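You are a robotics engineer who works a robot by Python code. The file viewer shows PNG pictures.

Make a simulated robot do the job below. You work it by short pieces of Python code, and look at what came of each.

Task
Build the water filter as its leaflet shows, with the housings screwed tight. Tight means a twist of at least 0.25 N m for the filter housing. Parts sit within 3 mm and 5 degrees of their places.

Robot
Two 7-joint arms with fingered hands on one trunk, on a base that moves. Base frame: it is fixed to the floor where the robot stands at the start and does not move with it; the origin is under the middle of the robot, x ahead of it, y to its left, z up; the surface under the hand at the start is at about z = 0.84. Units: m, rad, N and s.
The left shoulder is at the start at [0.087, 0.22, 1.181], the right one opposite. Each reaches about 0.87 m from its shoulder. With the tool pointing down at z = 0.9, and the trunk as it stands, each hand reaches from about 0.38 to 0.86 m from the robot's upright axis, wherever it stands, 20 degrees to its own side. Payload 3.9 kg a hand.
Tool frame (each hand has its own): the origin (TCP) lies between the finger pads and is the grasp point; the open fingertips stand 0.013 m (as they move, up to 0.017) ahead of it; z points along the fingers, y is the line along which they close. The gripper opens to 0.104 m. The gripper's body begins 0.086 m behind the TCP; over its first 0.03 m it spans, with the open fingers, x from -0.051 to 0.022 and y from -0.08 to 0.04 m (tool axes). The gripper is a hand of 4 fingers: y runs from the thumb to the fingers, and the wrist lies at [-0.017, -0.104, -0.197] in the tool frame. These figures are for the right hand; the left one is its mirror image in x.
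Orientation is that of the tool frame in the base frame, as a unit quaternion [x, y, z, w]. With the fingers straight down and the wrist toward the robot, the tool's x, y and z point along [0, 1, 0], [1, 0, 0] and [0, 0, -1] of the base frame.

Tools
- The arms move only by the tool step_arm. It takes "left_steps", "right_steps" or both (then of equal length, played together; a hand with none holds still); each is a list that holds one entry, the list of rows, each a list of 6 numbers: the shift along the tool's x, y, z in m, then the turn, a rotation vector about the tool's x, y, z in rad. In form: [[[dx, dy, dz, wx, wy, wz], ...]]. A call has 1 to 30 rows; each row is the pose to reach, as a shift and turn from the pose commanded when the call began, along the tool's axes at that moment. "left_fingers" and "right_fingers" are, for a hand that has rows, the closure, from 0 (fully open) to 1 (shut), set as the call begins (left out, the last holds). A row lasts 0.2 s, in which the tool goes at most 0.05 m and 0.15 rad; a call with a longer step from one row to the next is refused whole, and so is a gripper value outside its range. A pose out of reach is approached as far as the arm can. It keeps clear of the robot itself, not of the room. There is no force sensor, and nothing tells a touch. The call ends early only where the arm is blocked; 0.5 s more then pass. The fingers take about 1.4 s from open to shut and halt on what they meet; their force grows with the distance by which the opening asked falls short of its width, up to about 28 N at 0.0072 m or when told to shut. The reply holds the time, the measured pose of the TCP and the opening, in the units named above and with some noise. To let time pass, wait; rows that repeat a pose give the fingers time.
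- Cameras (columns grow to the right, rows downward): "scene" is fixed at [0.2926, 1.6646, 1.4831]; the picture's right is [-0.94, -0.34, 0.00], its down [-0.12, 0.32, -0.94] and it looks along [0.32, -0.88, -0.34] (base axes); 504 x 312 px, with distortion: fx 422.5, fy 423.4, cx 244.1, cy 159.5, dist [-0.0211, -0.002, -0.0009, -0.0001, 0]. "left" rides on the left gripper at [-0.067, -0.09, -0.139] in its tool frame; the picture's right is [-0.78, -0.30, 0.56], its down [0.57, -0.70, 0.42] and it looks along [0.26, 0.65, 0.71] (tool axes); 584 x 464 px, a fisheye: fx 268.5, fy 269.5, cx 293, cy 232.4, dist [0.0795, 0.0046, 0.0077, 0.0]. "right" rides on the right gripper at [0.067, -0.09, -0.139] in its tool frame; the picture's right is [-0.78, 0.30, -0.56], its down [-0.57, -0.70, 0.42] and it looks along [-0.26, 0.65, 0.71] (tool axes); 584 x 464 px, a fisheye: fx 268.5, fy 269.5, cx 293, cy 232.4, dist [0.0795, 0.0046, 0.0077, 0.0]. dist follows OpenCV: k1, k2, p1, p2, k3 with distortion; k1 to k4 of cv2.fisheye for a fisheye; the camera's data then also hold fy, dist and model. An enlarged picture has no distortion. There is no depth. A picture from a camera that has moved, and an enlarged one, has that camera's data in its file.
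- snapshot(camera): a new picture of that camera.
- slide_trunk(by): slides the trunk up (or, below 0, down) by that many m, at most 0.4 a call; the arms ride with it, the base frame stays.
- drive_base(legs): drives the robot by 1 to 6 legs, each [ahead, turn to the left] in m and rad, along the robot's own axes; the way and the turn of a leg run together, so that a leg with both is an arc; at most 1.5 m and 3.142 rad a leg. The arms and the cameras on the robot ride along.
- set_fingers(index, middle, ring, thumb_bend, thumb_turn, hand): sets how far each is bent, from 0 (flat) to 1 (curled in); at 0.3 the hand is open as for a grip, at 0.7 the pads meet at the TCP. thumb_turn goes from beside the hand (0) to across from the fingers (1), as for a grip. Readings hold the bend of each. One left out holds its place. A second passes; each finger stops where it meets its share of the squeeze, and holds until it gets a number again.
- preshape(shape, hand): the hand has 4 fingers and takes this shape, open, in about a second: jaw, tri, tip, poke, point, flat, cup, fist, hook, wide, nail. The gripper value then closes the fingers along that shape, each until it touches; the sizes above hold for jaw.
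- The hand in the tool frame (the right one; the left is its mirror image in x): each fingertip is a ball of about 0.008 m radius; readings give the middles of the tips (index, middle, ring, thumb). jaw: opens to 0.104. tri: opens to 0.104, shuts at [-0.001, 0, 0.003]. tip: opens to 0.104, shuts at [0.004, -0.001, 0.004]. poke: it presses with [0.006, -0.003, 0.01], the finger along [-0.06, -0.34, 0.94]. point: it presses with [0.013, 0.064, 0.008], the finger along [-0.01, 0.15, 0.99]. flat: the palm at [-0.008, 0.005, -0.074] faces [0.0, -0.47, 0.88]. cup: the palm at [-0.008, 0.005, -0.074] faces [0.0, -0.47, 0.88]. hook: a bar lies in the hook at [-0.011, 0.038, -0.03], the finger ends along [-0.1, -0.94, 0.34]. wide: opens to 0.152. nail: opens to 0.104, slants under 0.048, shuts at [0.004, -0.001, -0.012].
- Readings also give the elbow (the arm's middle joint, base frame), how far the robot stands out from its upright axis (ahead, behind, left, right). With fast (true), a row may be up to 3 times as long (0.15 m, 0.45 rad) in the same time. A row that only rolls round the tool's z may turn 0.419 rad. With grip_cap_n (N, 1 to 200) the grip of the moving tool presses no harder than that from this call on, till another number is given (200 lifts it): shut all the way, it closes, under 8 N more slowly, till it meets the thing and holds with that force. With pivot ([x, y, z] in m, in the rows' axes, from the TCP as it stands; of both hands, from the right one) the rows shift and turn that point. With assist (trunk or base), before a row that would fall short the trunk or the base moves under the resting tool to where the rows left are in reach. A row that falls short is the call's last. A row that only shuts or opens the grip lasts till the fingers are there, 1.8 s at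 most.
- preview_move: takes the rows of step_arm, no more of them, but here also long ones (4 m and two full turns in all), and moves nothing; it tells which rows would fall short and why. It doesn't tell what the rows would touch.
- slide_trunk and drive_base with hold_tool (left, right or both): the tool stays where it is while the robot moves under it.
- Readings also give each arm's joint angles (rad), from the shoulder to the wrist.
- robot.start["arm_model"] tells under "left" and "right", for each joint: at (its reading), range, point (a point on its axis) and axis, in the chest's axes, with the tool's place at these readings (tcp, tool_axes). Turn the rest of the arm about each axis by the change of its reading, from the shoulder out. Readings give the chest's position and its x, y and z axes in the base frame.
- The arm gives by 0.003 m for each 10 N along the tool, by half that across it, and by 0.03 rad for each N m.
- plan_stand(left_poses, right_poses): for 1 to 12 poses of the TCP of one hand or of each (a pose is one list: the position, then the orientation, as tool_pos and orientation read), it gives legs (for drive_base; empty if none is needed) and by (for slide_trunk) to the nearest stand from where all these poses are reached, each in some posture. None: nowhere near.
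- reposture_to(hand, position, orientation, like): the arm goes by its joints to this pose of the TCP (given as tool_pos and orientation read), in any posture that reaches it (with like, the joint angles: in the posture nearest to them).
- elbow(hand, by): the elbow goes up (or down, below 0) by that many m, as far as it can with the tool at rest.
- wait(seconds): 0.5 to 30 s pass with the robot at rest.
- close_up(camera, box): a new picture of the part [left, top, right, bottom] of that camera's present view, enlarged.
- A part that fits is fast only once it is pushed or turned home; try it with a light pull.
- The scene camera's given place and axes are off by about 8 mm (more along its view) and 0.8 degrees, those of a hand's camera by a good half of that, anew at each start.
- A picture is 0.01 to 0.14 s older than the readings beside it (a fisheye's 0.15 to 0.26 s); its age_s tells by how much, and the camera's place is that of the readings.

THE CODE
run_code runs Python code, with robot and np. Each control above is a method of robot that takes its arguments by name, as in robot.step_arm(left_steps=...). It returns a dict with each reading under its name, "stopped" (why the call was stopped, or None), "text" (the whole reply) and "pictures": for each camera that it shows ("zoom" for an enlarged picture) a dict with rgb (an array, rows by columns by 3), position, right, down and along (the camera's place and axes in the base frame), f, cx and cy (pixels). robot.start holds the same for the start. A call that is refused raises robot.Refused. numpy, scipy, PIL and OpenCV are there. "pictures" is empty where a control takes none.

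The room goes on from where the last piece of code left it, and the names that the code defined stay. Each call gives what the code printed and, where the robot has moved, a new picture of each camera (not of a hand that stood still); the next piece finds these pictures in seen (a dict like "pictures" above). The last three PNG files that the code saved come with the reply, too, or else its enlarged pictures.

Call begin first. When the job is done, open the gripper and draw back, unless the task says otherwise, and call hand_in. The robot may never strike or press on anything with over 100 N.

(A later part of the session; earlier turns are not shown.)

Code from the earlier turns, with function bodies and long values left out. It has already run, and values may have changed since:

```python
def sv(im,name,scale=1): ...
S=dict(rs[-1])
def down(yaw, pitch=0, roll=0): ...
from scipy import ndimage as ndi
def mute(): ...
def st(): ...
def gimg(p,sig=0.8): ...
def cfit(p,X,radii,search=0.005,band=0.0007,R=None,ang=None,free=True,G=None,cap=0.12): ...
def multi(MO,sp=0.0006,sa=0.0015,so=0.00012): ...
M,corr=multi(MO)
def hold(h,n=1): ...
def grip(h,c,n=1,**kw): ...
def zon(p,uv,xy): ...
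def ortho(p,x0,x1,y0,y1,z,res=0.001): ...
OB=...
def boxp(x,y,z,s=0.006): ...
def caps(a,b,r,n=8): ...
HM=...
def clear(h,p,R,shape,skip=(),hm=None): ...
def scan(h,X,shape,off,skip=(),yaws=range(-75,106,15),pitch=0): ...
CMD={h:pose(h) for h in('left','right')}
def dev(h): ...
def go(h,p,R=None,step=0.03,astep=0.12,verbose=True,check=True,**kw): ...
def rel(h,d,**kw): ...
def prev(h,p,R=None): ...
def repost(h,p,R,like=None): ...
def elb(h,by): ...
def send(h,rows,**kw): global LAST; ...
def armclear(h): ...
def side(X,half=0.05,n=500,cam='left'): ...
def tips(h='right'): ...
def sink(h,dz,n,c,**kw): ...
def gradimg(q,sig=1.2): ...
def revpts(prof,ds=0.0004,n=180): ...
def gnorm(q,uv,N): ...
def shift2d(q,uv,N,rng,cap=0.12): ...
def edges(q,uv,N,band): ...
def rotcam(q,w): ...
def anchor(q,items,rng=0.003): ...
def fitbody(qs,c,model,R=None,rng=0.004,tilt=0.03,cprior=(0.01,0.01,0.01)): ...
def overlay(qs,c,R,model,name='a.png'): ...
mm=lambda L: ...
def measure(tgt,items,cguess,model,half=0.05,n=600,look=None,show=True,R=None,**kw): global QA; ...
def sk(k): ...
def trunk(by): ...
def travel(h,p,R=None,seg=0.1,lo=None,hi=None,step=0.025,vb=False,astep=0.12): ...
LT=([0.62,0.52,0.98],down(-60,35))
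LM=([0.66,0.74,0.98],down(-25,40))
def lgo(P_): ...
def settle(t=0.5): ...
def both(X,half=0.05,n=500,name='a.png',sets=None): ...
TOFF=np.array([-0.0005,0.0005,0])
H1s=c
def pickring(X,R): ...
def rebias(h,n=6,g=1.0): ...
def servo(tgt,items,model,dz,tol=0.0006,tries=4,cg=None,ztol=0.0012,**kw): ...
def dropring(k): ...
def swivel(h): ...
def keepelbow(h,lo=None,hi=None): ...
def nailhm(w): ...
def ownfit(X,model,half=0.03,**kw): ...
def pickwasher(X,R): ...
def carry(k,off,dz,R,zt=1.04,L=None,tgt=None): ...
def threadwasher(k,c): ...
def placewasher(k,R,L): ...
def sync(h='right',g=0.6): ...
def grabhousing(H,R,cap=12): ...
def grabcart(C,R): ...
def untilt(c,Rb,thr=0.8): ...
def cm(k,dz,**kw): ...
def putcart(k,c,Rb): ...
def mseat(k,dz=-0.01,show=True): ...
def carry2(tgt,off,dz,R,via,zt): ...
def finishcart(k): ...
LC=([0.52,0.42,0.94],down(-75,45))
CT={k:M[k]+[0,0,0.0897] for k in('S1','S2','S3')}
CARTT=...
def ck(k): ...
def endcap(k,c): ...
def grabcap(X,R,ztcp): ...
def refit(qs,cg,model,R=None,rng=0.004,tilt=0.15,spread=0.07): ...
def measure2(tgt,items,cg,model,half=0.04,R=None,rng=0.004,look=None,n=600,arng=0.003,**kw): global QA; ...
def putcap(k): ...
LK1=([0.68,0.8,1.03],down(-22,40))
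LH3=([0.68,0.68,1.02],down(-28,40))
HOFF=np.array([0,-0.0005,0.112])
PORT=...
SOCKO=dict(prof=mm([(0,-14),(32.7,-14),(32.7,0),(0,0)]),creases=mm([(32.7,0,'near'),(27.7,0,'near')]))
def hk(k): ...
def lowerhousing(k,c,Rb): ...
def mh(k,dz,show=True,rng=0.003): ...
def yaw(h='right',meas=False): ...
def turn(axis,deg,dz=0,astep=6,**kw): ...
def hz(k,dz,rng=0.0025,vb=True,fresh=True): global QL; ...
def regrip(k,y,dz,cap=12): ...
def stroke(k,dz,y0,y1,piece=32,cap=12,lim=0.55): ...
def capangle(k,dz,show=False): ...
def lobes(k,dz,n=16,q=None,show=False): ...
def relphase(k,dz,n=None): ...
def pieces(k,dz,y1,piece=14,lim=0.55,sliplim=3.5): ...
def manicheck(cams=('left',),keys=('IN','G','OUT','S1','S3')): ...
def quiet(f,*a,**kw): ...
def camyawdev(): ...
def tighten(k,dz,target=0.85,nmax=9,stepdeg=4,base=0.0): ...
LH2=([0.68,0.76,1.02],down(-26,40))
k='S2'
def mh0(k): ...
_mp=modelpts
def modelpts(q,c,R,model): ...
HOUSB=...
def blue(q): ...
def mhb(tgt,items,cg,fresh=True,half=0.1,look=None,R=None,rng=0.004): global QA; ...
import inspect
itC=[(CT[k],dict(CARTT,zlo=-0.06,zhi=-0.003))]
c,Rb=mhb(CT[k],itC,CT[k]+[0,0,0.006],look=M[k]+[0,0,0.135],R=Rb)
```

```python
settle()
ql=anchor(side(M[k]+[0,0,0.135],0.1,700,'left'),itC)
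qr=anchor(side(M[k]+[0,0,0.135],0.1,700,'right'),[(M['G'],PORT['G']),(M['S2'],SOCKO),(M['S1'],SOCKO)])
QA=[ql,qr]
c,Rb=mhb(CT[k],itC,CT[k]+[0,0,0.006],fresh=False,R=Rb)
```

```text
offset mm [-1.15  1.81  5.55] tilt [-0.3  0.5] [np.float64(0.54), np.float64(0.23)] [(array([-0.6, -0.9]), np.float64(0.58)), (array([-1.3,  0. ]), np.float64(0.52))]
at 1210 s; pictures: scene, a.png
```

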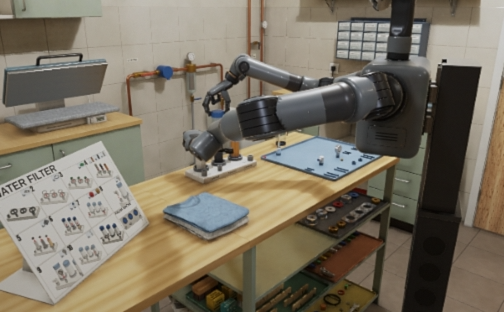

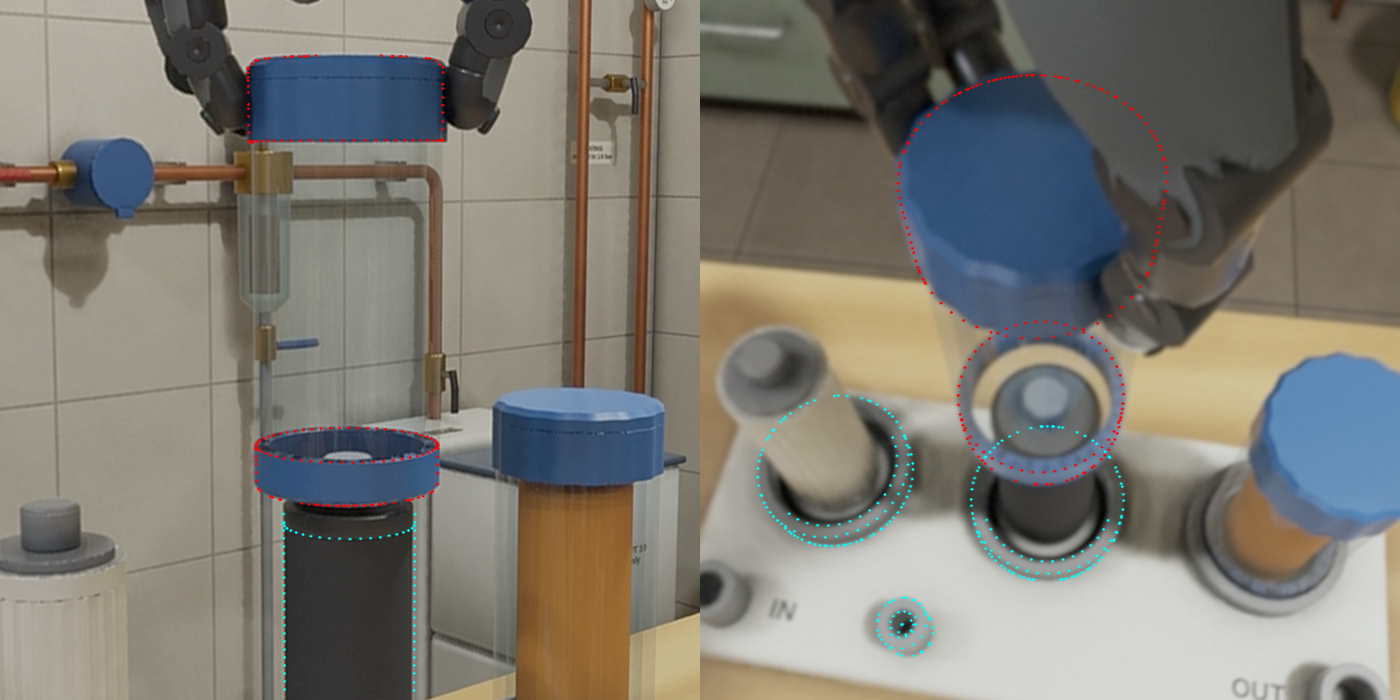

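```python
rel('right',[0.0007,-0.0011,-0.012],step=0.004)
rel('right',[0,0,M[k][2]+0.005-c[2]+0.012],step=0.006)
c,Rb=mhb(M[k],hk(k),M[k]+[0,0,0.005],half=0.085,look=M[k]+[0,0,0.055],R=Rb,rng=0.003)
```

```text
right cmd [0.8417 0.4942 1.0786] dev mm [-0.4  1.8  0.4] deg [-0.25 -0.07  0.1 ] elbow z 1.1808
right cmd [0.8417 0.4942 1.0003] dev mm [ 0.3  0.6 -1.3] deg [-0.25 -0.07  0.1 ] elbow z 1.1558
offset mm [-0.13 -0.22  4.94] tilt [-0.2  0.5] [np.float64(0.53), np.float64(0.18)] [(array([-0.2, -0.7]), np.float64(0.45)), (array([0.6, 1.5]), np.float64(0.43))]
at 1215 s; pictures: scene, right, a.png
```

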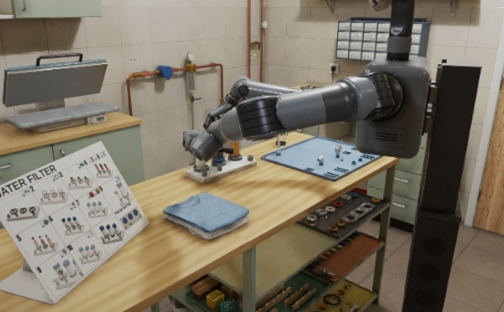

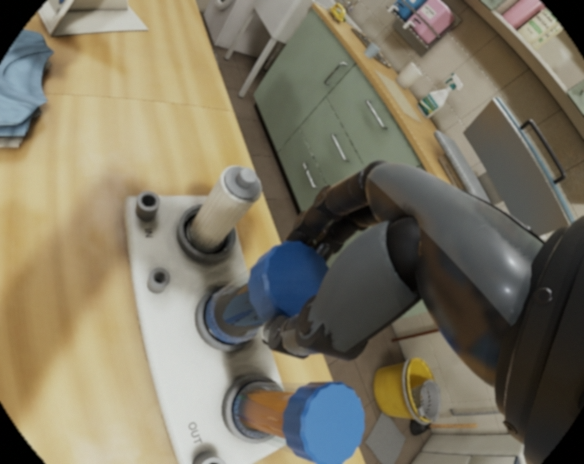

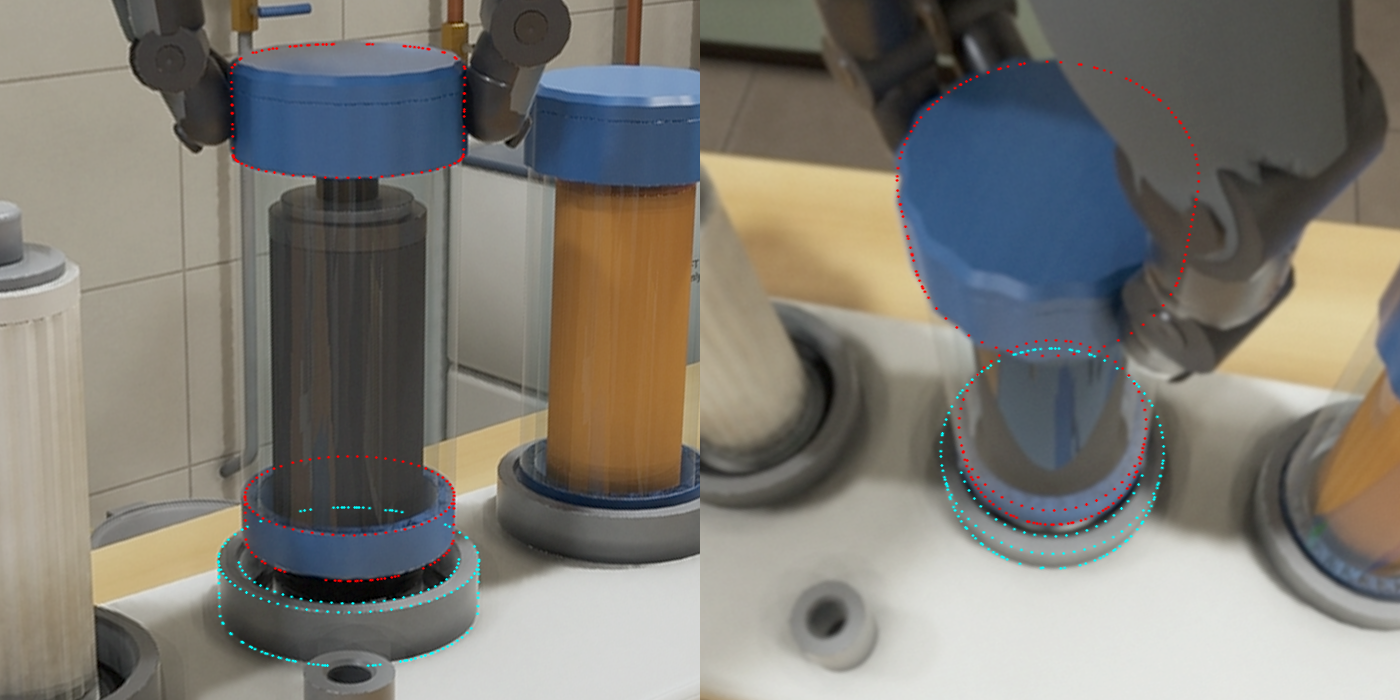

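```python
dz=0.005
for d in (0.003,0.003,0.002,0.002):
    rel('right',[0,0,-d],step=0.002); dz=hz(k,dz-d*0.7,rng=0.0025)
sv(QL) if False else None
```

```text
right cmd [0.8417 0.4942 0.9973] dev mm [ 0.9  1.2 -0.3] deg [-0.25 -0.07  0.1 ] elbow z 1.1575
housing z by ring, by cap (mm) [3.5 1.7] (array([-0.2, -0.7]), np.float64(0.47))
right cmd [0.8417 0.4942 0.9943] dev mm [-0.8  0.8 -0.2] deg [-0.25 -0.07  0.26] elbow z 1.1539
housing z by ring, by cap (mm) [ 0.35 -1.35] (array([-0.2, -0.7]), np.float64(0.42))
right cmd [0.8417 0.4942 0.9923] dev mm [-0.4  0.5  0.2] deg [-0.25 -0.07  0.1 ] elbow z 1.1545
housing z by ring, by cap (mm) [-1.3 -3. ] (array([ 0. , -0.7]), np.float64(0.45))
right cmd [0.8417 0.4942 0.9903] dev mm [0.6 0.9 0.3] deg [-0.13 -0.09  0.1 ] elbow z 1.153
housing z by ring, by cap (mm) [-2.45 -4.  ] (array([ 0. , -0.7]), np.float64(0.47))
at 1219 s; pictures: scene, right, 2926_zoom.png, 2930_zoom.png, 2934_zoom.png
```

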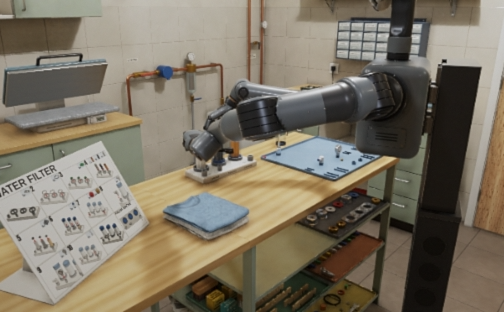

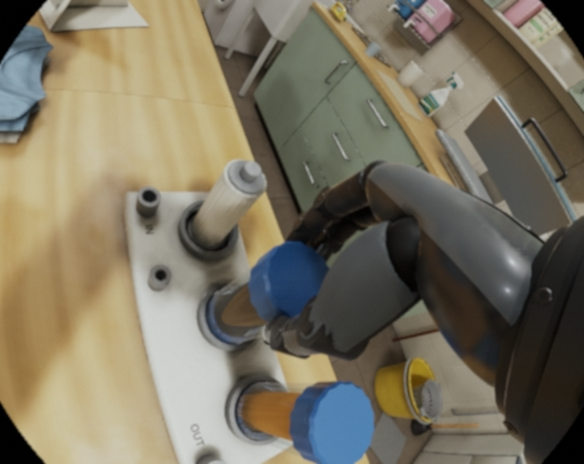

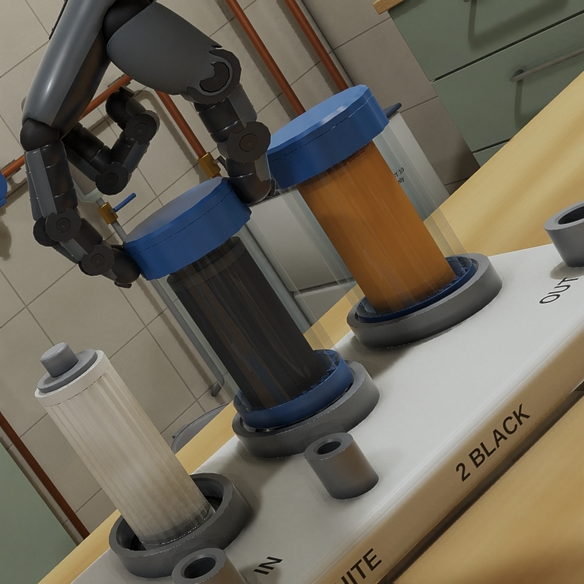

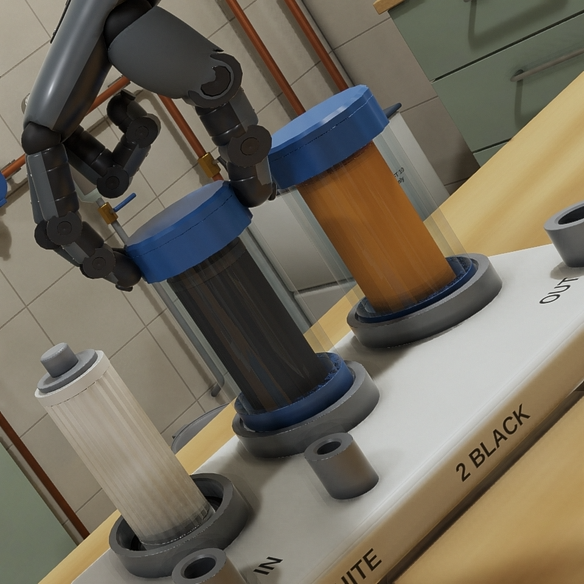

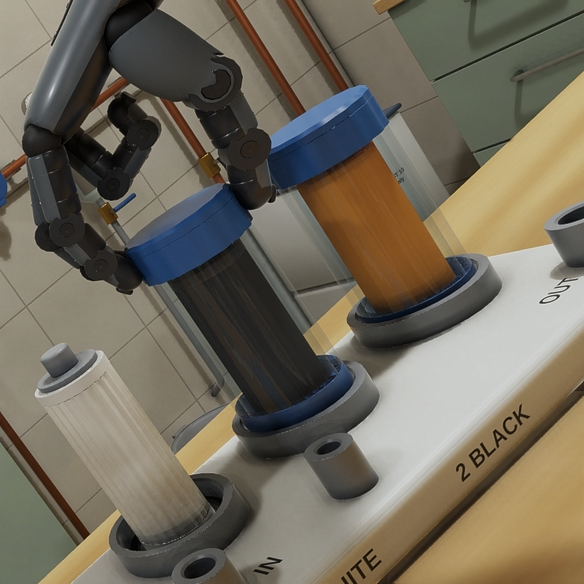

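```python
rel('right',[0,0,-0.0015],step=0.002); dz=hz(k,dz,rng=0.0025)
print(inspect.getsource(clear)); print(OB); print(HM.keys())
print(S['right_fingertips'])
```

```text
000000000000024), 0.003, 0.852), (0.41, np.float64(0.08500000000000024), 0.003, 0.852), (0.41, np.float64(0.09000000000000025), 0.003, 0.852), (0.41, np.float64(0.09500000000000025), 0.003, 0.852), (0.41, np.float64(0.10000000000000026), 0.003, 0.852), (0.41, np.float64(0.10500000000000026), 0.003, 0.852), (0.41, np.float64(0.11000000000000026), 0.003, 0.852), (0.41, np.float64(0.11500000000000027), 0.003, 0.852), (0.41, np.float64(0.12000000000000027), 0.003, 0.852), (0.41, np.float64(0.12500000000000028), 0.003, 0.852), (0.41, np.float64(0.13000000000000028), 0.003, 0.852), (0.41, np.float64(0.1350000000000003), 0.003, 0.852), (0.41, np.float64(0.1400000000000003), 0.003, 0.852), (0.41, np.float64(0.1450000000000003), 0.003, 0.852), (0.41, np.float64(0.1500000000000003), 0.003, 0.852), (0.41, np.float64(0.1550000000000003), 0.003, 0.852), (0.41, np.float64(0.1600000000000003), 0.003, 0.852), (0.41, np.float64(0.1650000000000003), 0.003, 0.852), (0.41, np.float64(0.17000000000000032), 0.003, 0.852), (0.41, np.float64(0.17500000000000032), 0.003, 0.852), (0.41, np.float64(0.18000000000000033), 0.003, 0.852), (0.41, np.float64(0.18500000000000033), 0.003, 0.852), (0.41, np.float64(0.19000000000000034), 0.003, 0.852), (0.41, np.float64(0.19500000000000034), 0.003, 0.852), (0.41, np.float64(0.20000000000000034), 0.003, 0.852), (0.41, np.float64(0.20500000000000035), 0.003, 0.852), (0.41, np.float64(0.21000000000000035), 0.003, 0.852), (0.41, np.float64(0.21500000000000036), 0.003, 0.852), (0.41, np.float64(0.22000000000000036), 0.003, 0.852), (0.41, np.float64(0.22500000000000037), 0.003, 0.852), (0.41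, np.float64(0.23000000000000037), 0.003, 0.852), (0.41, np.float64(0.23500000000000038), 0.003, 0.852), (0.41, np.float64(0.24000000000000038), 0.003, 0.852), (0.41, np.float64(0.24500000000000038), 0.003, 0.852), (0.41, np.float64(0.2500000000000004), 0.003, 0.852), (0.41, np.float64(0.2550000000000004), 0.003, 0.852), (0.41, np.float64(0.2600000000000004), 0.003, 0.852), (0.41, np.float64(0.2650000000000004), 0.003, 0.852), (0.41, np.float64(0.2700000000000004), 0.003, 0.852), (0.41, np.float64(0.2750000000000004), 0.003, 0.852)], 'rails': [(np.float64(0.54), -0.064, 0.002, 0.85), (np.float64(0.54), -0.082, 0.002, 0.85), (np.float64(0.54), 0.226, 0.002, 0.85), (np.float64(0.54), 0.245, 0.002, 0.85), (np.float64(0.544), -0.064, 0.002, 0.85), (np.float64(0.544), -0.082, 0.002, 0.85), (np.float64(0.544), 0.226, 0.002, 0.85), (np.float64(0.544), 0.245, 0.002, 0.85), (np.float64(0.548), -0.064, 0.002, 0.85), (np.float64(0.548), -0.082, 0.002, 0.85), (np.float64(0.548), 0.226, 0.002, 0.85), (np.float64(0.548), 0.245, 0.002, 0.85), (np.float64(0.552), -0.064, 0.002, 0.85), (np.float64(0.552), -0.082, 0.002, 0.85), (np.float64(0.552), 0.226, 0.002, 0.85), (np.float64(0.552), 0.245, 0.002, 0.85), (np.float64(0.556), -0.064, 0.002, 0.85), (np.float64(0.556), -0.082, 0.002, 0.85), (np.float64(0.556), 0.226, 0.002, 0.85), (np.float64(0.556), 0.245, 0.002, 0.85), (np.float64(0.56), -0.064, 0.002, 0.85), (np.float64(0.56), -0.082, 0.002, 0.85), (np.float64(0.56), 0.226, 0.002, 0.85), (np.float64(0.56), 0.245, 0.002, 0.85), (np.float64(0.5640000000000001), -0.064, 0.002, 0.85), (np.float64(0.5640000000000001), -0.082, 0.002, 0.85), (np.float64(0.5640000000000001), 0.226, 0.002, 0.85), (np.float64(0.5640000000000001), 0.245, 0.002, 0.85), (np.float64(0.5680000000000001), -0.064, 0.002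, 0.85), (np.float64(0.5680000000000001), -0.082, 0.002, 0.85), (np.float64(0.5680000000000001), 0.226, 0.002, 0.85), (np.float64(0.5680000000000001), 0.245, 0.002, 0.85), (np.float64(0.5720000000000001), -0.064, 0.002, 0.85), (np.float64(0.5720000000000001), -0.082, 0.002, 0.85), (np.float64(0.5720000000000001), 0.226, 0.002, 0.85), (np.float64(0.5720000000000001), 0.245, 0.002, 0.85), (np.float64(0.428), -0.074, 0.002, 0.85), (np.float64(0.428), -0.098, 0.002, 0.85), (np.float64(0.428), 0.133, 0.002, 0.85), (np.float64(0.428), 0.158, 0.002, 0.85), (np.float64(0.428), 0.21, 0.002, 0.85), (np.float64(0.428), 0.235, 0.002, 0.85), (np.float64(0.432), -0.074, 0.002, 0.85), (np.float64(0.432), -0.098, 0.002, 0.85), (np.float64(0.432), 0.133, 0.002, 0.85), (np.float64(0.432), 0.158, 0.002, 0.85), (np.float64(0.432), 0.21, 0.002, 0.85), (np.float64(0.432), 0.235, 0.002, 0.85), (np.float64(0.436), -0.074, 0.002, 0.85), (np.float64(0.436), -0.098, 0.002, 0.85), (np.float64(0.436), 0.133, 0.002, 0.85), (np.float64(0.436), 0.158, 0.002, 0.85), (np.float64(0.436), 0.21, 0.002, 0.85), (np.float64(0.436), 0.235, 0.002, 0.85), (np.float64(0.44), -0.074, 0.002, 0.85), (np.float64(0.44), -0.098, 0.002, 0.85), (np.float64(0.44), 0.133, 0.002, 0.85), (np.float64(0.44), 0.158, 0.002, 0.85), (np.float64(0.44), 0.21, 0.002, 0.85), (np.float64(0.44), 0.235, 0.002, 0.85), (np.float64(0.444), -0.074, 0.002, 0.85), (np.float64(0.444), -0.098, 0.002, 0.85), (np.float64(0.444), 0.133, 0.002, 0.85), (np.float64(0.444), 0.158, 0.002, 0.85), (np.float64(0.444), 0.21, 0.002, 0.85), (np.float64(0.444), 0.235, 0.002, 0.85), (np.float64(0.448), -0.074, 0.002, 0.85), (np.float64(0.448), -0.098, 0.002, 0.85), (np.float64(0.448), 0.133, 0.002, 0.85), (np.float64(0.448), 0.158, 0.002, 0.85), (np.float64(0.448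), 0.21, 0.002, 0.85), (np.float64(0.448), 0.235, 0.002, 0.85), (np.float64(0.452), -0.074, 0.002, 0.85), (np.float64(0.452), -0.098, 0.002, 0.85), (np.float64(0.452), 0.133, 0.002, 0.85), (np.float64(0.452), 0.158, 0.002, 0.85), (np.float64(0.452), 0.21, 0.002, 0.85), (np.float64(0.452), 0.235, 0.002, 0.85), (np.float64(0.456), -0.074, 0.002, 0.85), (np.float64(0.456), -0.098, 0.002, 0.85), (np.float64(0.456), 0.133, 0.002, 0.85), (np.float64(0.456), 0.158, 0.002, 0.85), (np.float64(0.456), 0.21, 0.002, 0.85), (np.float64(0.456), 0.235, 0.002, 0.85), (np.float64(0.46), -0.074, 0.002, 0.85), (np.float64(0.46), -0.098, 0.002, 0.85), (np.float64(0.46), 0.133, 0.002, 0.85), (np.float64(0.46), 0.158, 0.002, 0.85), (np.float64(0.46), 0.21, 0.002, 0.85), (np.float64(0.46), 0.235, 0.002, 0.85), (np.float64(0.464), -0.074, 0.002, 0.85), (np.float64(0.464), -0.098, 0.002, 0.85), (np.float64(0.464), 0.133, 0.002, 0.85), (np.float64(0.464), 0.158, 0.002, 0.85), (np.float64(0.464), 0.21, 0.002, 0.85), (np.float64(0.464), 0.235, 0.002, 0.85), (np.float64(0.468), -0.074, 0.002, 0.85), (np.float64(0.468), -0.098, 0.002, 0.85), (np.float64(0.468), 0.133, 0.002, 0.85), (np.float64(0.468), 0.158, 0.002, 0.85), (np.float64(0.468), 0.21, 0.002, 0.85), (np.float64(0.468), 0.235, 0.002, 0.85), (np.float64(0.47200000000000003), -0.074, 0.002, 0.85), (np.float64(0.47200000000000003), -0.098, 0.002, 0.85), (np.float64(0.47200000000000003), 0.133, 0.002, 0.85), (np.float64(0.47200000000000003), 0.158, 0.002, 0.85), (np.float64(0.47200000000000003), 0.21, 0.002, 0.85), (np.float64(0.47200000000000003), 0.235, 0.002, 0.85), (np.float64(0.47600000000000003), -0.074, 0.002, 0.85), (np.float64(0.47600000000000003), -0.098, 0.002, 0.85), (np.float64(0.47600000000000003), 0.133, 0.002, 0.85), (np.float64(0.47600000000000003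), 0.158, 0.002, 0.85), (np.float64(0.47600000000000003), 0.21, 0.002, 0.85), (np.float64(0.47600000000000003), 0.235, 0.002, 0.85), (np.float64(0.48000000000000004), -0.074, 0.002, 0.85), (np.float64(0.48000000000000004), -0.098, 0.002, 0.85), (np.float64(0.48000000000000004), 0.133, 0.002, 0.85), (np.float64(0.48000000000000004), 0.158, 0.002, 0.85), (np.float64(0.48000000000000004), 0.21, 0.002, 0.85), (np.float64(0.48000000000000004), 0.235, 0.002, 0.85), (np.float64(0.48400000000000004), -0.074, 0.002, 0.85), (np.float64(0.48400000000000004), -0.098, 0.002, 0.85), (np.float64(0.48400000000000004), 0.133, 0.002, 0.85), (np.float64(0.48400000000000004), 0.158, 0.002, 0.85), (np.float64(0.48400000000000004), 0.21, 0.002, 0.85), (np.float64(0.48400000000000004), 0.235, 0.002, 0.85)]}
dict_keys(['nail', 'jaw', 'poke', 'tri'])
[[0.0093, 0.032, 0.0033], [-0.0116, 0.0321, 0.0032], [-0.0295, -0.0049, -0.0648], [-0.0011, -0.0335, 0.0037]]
at 1220 s; pictures: scene, 2939_zoom.png
```

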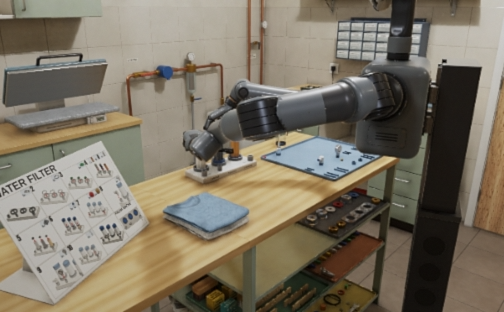

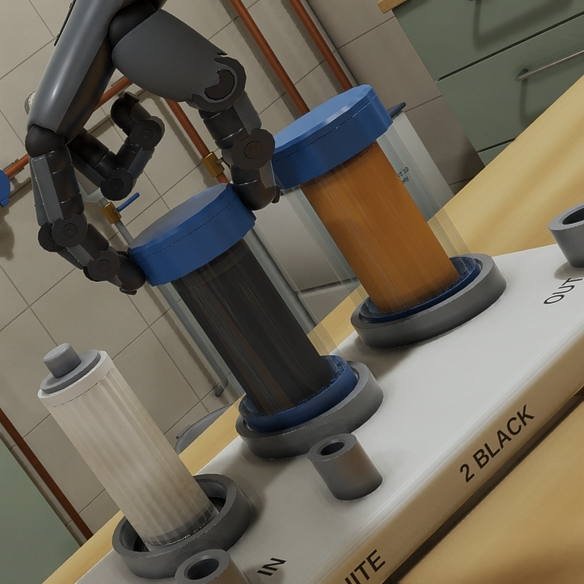

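```python
print(dz, dev('right'), CMD['right'][0]); print({k_:(v if len(v)<4 else len(v)) for k_,v in OB.items()})
for y in (62,55,45,-48):
    print(y, clear('right',M[k]+[0,0,-0.009+0.112],down(y),'tri',skip=('S2',)))
```

```text
-0.004100000000000041 (array([0.5833, 0.9005, 1.592 ]), array([-0.134 , -0.0912,  0.1027])) [0.8417 0.4942 0.9888]
{'elbow': [(0.555, 0.15, 0.01, 0.883), (0.555, 0.165, 0.009, 0.878)], 'gauge': [(0.559, 0.009, 0.011, 0.901), (0.559, -0.009, 0.011, 0.901)], 'faucet': 5, 'red': [(0.795, 0.262, 0.007, 0.856)], 'brass': [(0.517, 0.037, 0.006, 0.856)], 'S1': [(np.float64(0.8451212466351836), np.float64(0.589109756099495), 0.033, 0.8813), (np.float64(0.8451212466351836), np.float64(0.589109756099495), 0.019, 0.974), (np.float64(0.8451212466351836), np.float64(0.589109756099495), 0.0075, 0.985)], 'S2': [(np.float64(0.8415161871728454), np.float64(0.49428830946355284), 0.033, 0.8813), (np.float64(0.8415161871728454), np.float64(0.49428830946355284), 0.019, 0.974), (np.float64(0.8415161871728454), np.float64(0.49428830946355284), 0.0075, 0.985)], 'S3': [(np.float64(0.8377687263297169), np.float64(0.3993318161870568), 0.033, 0.8813), (np.float64(0.8377687263297169), np.float64(0.3993318161870568), 0.028, 0.992)], 'IN': [(np.float64(0.7848312776816744), np.float64(0.624540158954229), 0.0115, 0.889)], 'G': [(np.float64(0.7815065349575238), np.float64(0.5442879600267067), 0.0095, 0.889)], 'OUT': [(np.float64(0.7746416742913265), np.float64(0.36873081206199576), 0.013, 0.889)], 'H1': [(np.float64(0.8777021282208242), np.float64(0.029092574172119003), 0.028, np.float64(0.9613504582868864))], 'rim': 269, 'rails': 126}
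62 (0.0096, 'S3')
55 (0.0153, 'S3')
45 (0.0242, 'S1')
-48 (0.0163, 'S3')
at 1220 s; pictures: none, as the robot has not moved
```

```python
turn(M[k],-90,-0.0005); dz=hz(k,dz-0.0005,rng=0.0015)
for i in range(2):
    regrip(k,55,dz); rel('right',[0,0,-0.001],verbose=False); turn(M[k],-100,-0.0006); dz=hz(k,dz-0.0006,rng=0.0015)
```

```text
yaw -45.0 dev [0.6 0.6 1.6] [-0.16 -0.38 -0.18] gap 0.0471 q [ 1.   0.3 -0.6  0.9  0.2 -1.6  1.6]
housing z by ring, by cap (mm) [-3.15 -4.45] (array([-0.2, -0.5]), np.float64(0.48))
yaw 55.0 dev [-0.4  1.5  1.4] [-0.02 -0.23  0.09] gap 0.0682 q [ 0.9  0.7 -0.5  1.2  1.1 -1.1 -0.3]
grip 0.049 [ 0.5 -0.  -0.6]
yaw -45.0 dev [-0.6  1.   0.9] [-0.   -0.   -0.07] gap 0.0484 q [ 1.   0.3 -0.6  0.9  0.2 -1.6  1.6]
housing z by ring, by cap (mm) [-3.6 -4.8] (array([0.7, 0. ]), np.float64(0.48))
yaw 55.0 dev [ 0.4 -1.6 -0.5] [ 0.1  -0.13 -0.01] gap 0.069 q [ 0.9  0.7 -0.5  1.1  1.1 -1.1 -0.3]
grip 0.0487 [ 0.7 -0.5 -1.5]
yaw -45.0 dev [0.2 0.4 0.2] [-0.03 -0.16  0.18] gap 0.0476 q [ 1.   0.3 -0.7  0.9  0.2 -1.6  1.6]
housing z by ring, by cap (mm) [-3.95 -5.4 ] (array([0.7, 0. ]), np.float64(0.49))
at 1249 s; pictures: scene, right, 2945_zoom.png, 2957_zoom.png, 2969_zoom.png
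```

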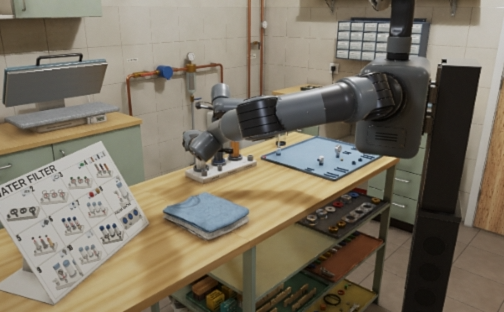

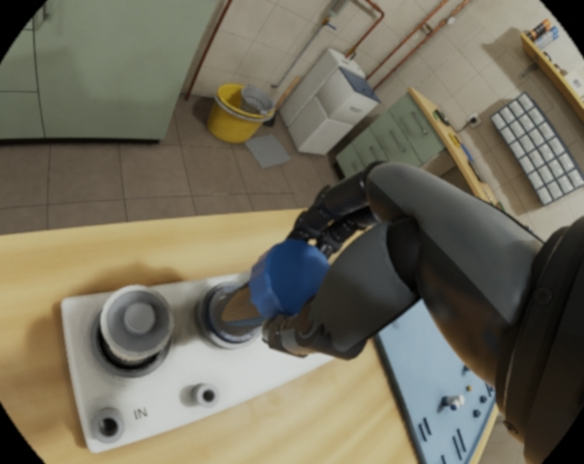

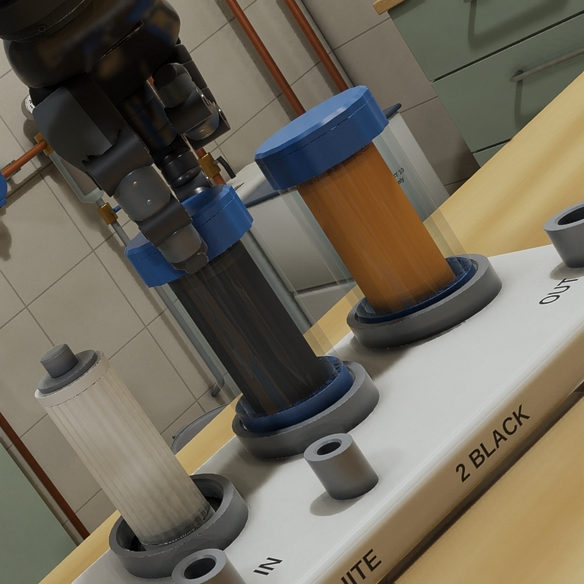

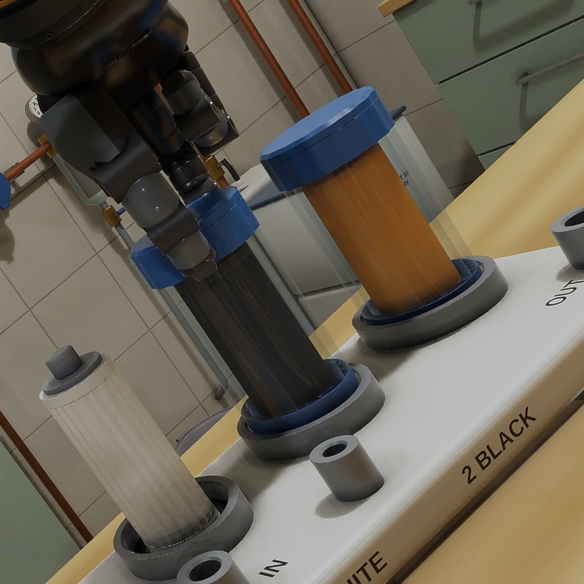

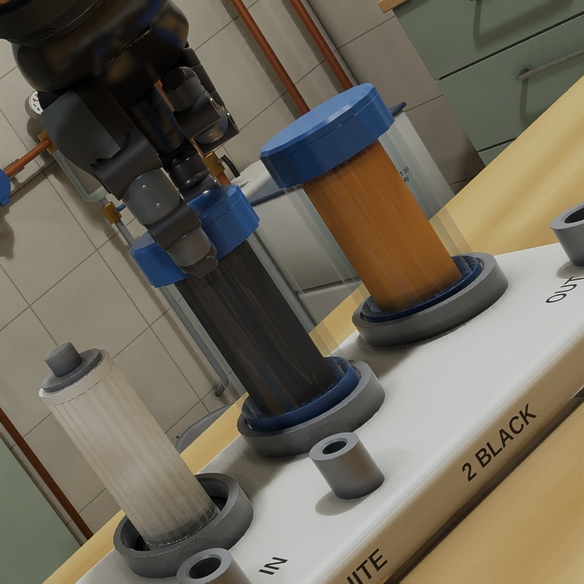

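```python
hz('S3',-0.0095,rng=0.0025)
for i in range(4):
    regrip(k,55,dz); turn(M[k],-100,-0.0006); dz=hz(k,dz-0.0006,rng=0.0015)
    if dev('right')[1][2]>0.55: break
mute()
```

```text
housing z by ring, by cap (mm) [-12.    -9.65] (array([ 0.7, -0.5]), np.float64(0.52))
yaw 55.0 dev [-0.2 -0.8 -0.7] [-0.23  0.02  0.09] gap 0.0694 q [ 0.9  0.7 -0.6  1.1  1.1 -1.1 -0.3]
grip 0.0486 [-0.2  0.6 -0.4]
yaw -45.0 dev [ 0.3  1.9 -1.2] [-0.03 -0.16 -0.18] gap 0.048 q [ 1.   0.3 -0.7  0.9  0.2 -1.6  1.6]
housing z by ring, by cap (mm) [-4.55 -5.9 ] (array([-1. ,  0.2]), np.float64(0.49))
yaw 55.0 dev [ 1.1  0.6 -0.2] [0.   0.   0.19] gap 0.0694 q [ 0.9  0.7 -0.6  1.1  1.1 -1.1 -0.3]
grip 0.0485 [0.1 1.6 0.4]
yaw -45.0 dev [1.1 0.6 0.2] [ 0.04 -0.67 -0.18] gap 0.0478 q [ 1.   0.3 -0.7  0.9  0.2 -1.6  1.6]
housing z by ring, by cap (mm) [-5.05 -6.6 ] (array([0.2, 0.5]), np.float64(0.49))
yaw 55.0 dev [-0.5  1.5 -0.4] [0.   0.   0.19] gap 0.0697 q [ 0.9  0.7 -0.6  1.2  1.2 -1.1 -0.3]
grip 0.0491 [-0.8 -0.3 -0.9]
yaw -45.0 dev [-0.6  1.4 -0.4] [-0.03 -0.16 -0.18] gap 0.0479 q [ 1.   0.3 -0.7  0.9  0.2 -1.6  1.6]
housing z by ring, by cap (mm) [-6.35 -7.  ] (array([0.2, 0.5]), np.float64(0.49))
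yaw 55.0 dev [ 0.7 -0.  -0.4] [-0.13 -0.1   0.09] gap 0.0707 q [ 0.9  0.7 -0.6  1.1  1.2 -1.1 -0.3]
grip 0.049 [ 0.9  1.5 -0.6]
yaw -45.0 dev [1.3 1.5 0.6] [-0.22  0.12 -0.3 ] gap 0.0483 q [ 1.   0.3 -0.7  0.9  0.2 -1.6  1.6]
housing z by ring, by cap (mm) [-6.85 -7.6 ] (array([0. , 0.5]), np.float64(0.49))
at 1296 s; pictures: scene, m.png
```

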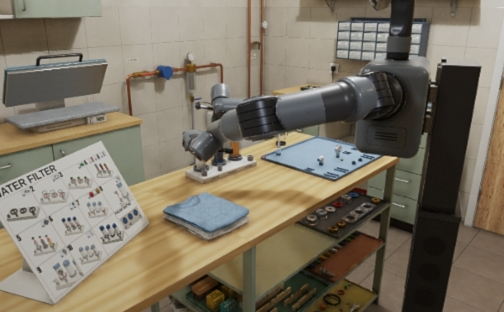

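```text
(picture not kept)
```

```python
for i in range(2):
    regrip(k,55,dz); turn(M[k],-100,-0.0006); dz=hz(k,dz-0.0006,rng=0.0015)
    if dev('right')[1][2]>0.55: break
regrip(k,55,dz); dz,res=pieces(k,dz,-45); print(dz,res)
sv([QL['rgb']]) if False else mute()
```

```text
yaw 55.0 dev [0.3 0.4 2.2] [-0.01 -0.11  0.25] gap 0.0709 q [ 0.9  0.7 -0.6  1.2  1.2 -1.1 -0.3]
grip 0.0485 [-1.2  0.7 -0.4]
yaw -45.0 dev [-0.6  1.8  0.2] [ 0.07 -0.51  0.06] gap 0.0485 q [ 1.   0.3 -0.7  0.9  0.2 -1.6  1.6]
housing z by ring, by cap (mm) [-7.4  -8.15] (array([0.2, 0.5]), np.float64(0.49))
yaw 55.0 dev [-1.5 -0.3  0.2] [0.   0.   0.09] gap 0.0695 q [ 0.9  0.7 -0.6  1.2  1.2 -1.  -0.3]
grip 0.0492 [-0.3 -1.2 -1.2]
yaw -45.0 dev [-0.   0.   0.1] [ 0.19 -0.28 -0.05] gap 0.0488 q [ 1.   0.4 -0.7  0.9  0.2 -1.6  1.6]
housing z by ring, by cap (mm) [-7.9  -8.75] (array([0. , 0.5]), np.float64(0.51))
yaw 55.0 dev [-0.7 -1.  -0.8] [ 0.23 -0.02  0.19] gap 0.0682 q [ 0.9  0.7 -0.6  1.2  1.2 -1.  -0.3]
grip 0.0488 [-0.8 -1.  -0.7]
yaw 42 z -8.65 slip 1.2 give 0.12 dev [-0.7 -0.4 -0.6] anch [1.  0.7] tips x [ 10.7 -10.7   0.2]
yaw 30 z -8.80 slip 1.2 give -0.01 dev [0.3 0.4 0.4] anch [1.  0.7] tips x [ 10.7 -10.7   0.2]
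yaw 17 z -8.65 slip -0.8 give -0.00 dev [ 0.4 -0.  -0.6] anch [1.  0.7] tips x [ 10.7 -10.7   0.9]
yaw 5 z -8.70 slip 1.1 give -0.05 dev [ 0.6  0.4 -0.8] anch [1. 1.] tips x [ 10.7 -10.7   0.2]
yaw -8 z -9.00 slip 1.1 give -0.08 dev [ 0.9  0.5 -0.8] anch [1. 1.] tips x [ 10.7 -10.7   0.2]
yaw -20 z -8.80 slip 0.9 give 0.27 dev [ 0.2  0.9 -1.3] anch [1. 1.] tips x [ 10.7 -10.7   0.2]
yaw -33 z -9.05 slip 0.3 give -0.03 dev [ 0.2  0.6 -1.3] anch [1. 1.] tips x [ 10.7 -10.7   0.7]
yaw -45 z -9.05 slip -0.1 give -0.07 dev [ 0.4  0.5 -1.4] anch [1. 1.] tips x [ 10.7 -10.7   0.6]
-0.009050000000000176 False
at 1336 s; pictures: scene, right, m.png
```

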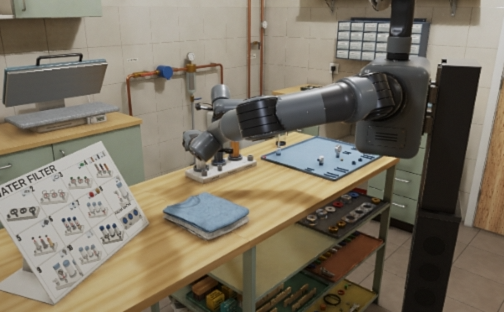

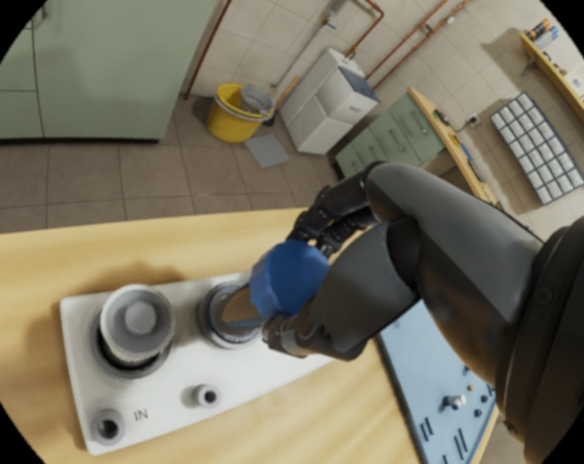

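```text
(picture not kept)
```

```python
regrip(k,55,dz); dz,res=pieces(k,dz,-45); print(dz,res)
if not res:
    regrip(k,55,dz); dz,res=pieces(k,dz,-45); print(dz,res)
mute()
```

```text
yaw 55.0 dev [-0.9 -0.4  0.3] [-0.03 -0.34  0.09] gap 0.0687 q [ 0.9  0.7 -0.7  1.2  1.2 -1.  -0.2]
grip 0.049 [ 1.3  0.1 -0.9]
yaw 42 z -9.40 slip 0.5 give 0.22 dev [ 1.3  0.4 -0.7] anch [1.  0.7] tips x [ 10.5 -11.2  -1. ]
yaw 30 z -9.35 slip -0.2 give -0.01 dev [ 1.4  0.7 -0.8] anch [1.  0.7] tips x [ 10.5 -11.   -1. ]
yaw 17 z -9.35 slip 0.1 give 0.09 dev [ 1.5  0.4 -0.7] anch [1. 1.] tips x [ 10.5 -11.   -0.3]
yaw 5 z -9.45 slip -0.3 give -0.14 dev [ 1.4  0.5 -0.8] anch [1.  0.7] tips x [ 10.5 -11.   -0.3]
yaw -8 z -9.65 slip 1.4 give 0.08 dev [ 1.3  0.9 -0.7] anch [1. 1.] tips x [ 10.5 -11.   -0.6]
yaw -20 z -9.55 slip 1.5 give 0.17 dev [ 1.1  0.8 -0.4] anch [1.  0.7] tips x [ 10.5 -11.   -0.9]
yaw -33 z -9.35 slip 5.5 give 0.66 dev [ 0.9  0.1 -0.7] anch [1. 1.] tips x [ 10.5 -11.   -2.4]
resistance
-0.009350000000000223 True
at 1353 s; pictures: scene, right, m.png
```

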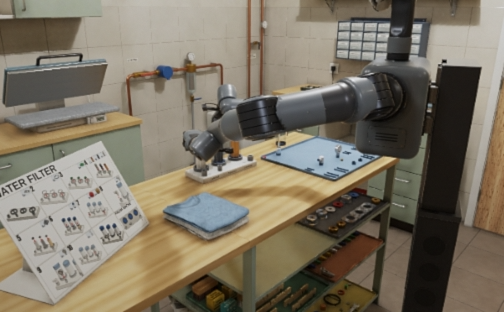

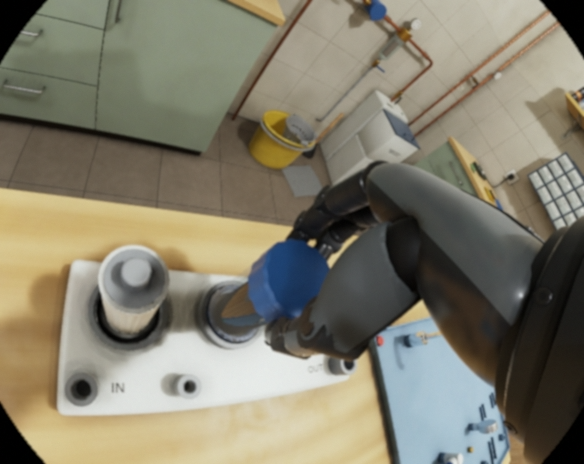

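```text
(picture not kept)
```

```python
dz=-0.0095
quiet(turn,M[k],2,0)
regrip(k,40,dz,cap=20); tighten(k,dz); mute()
```

```text
yaw 40.0 dev [ 0.2 -0.  -0.7] [-0.25 -0.06 -0.24] gap 0.0699 q [ 0.8  0.7 -0.7  1.3  0.9 -1.   0.2]
grip 0.0483 [ 0.3 -0.1 -1. ]
start give 0.08 0.02 (np.float64(9.4), np.float64(9.6), np.float64(1.14))
yaw 36 z -9.70 cap turned 0.6 give 0.25 0.26 -> 0.15 Nm dev [ 0.   0.7 -0.8] anch [1.  0.7]
yaw 32 z -9.50 cap turned 3.5 give 0.58 0.48 -> 0.31 Nm dev [ 0.   0.9 -0.8] anch [1.  0.7]
yaw 28 z -9.45 cap turned 7.7 give 0.85 0.69 -> 0.45 Nm dev [-0.1  0.9 -0.7] anch [1.  0.7]
yaw 24 z -9.50 cap turned 11.6 give 0.96 0.95 -> 0.56 Nm dev [ 0.1  0.8 -0.6] anch [0.7 0.7]
at 1365 s; pictures: scene, right, m.png
```

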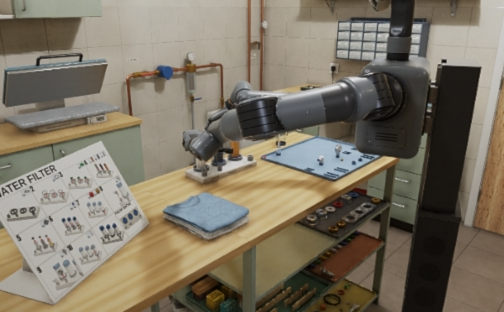

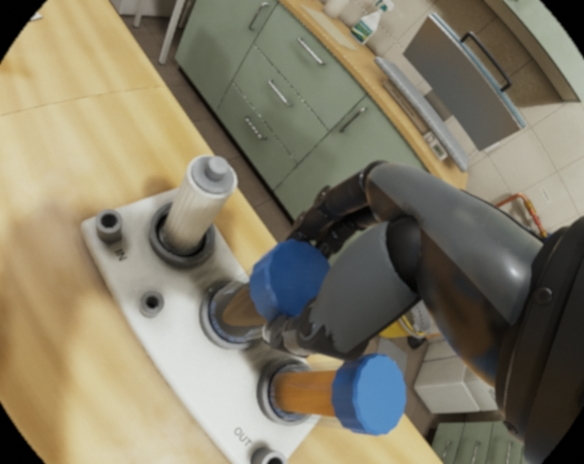

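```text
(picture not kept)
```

```python
quiet(turn,M[k],2,0); grip('right',0.33,2); rel('right',[0,0,0.06],step=0.015)
OB[k]=[(M[k][0],M[k][1],0.033,0.8813),(M[k][0],M[k][1],0.028,0.992)]
manicheck(); hz(k,dz)
print(LH2,LH3,LT,LC,LK1,LM); print(H1s,HOFF,TOFF)
```

```text
right cmd [0.8418 0.4944 1.0438] dev mm [0.1 0.9 1.8] deg [0.04 0.11 0.09] elbow z 1.1735
left [('IN', [0.4, 0.9], 0.55), ('G', [0.7, 0.7], 0.67), ('OUT', [1.3, 0.2], 0.68), ('S1', [0.6, 1.2], 0.36), ('S3', [1.2, 0.4], 0.46)]
housing z by ring, by cap (mm) [-9.15 -9.55] (array([1. , 0.7]), np.float64(0.45))
([0.68, 0.76, 1.02], array([[ 0.4384,  0.6885,  0.5777],
       [ 0.8988, -0.3358, -0.2818],
       [ 0.    ,  0.6428, -0.766 ]])) ([0.68, 0.68, 1.02], array([[ 0.4695,  0.6764,  0.5675],
       [ 0.8829, -0.3596, -0.3018],
       [ 0.    ,  0.6428, -0.766 ]])) ([0.62, 0.52, 0.98], array([[ 0.866 ,  0.4096,  0.2868],
       [ 0.5   , -0.7094, -0.4967],
       [ 0.    ,  0.5736, -0.8192]])) ([0.52, 0.42, 0.94], array([[ 0.9659,  0.183 ,  0.183 ],
       [ 0.2588, -0.683 , -0.683 ],
       [ 0.    ,  0.7071, -0.7071]])) ([0.68, 0.8, 1.03], array([[ 0.3746,  0.7103,  0.596 ],
       [ 0.9272, -0.287 , -0.2408],
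       [ 0.    ,  0.6428, -0.766 ]])) ([0.66, 0.74, 0.98], array([[ 0.4226,  0.6943,  0.5826],
       [ 0.9063, -0.3237, -0.2717],
       [ 0.    ,  0.6428, -0.766 ]]))
[0.8777 0.0291 0.9614] [ 0.     -0.0005  0.112 ] [-0.0005  0.0005  0.    ]
at 1370 s; pictures: scene, right, 3223_zoom.png, 3224_zoom.png, 3227_zoom.png
```

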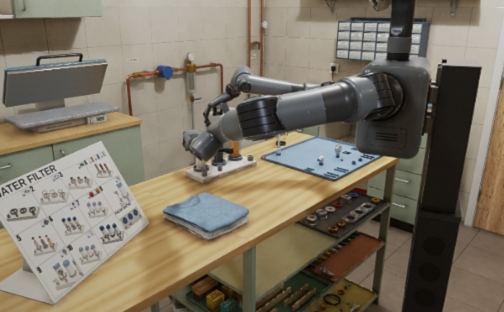

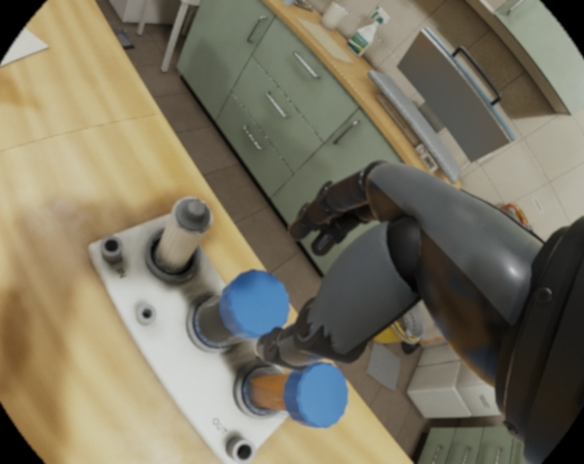

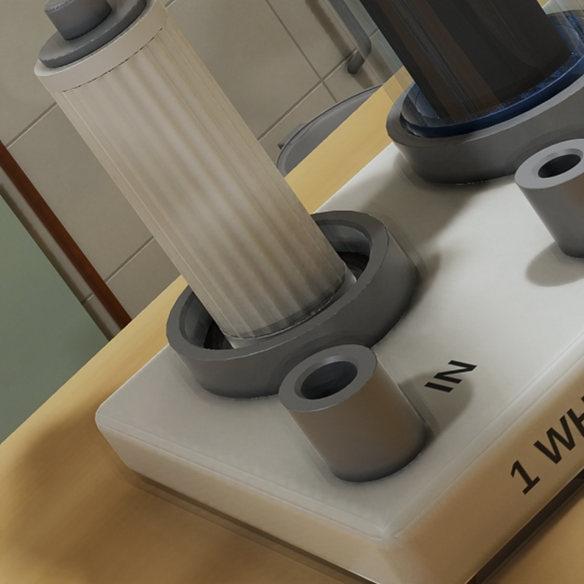

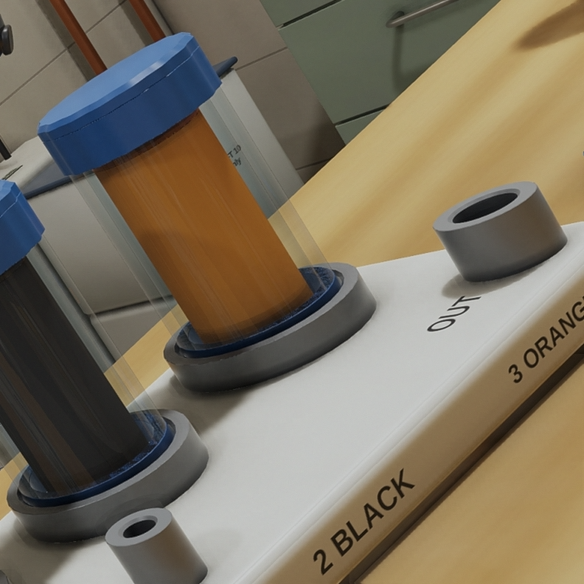

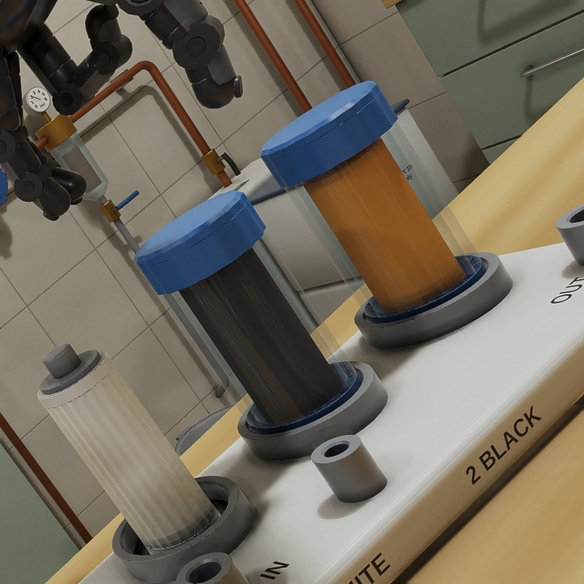

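```python
R=down(5)
travel('right',[0.85,0.3,1.06],down(15))
travel('right',H1s+[0,0,0.045],R)
settle()
q=side(H1s-[0,0,0.03],0.07,600,'right'); 
c,Rb,inl=fitbody([blue(q)],H1s-[0,0,0.12],HOUSB,tilt=0.0001,cprior=(0.01,0.01,0.00001),rng=0.004)
print(c,inl); overlay([q],c,Rb,HOUSB)
print(HOUSB['prof'])
```

```text
right cmd [0.85 0.3  1.06] dev [-0.4 -1.   2.5] [0.15 0.05 0.06] q [ 0.6  1.1 -0.4  1.5  0.9 -1.2  0.4] elbow z 1.1886 gap 0.071
right cmd [0.8777 0.0291 1.0064] dev [ 2.1  1.1 -0.2] [0.16 0.04 0.11] q [ 0.7  1.1 -0.1  0.8  1.  -1.  -0.2] elbow z 1.1949 gap 0.071
[0.8784 0.0271 0.8414] [np.float64(0.31)]
[(0.022, 0.012), (0.022, 0.0), (0.0255, 0.0), (0.026, 0.0005), (0.026, 0.098), (0.027, 0.098), (0.027, 0.118), (0.025, 0.12), (0.0, 0.12)]
at 1377 s; pictures: scene, right, a.png
```

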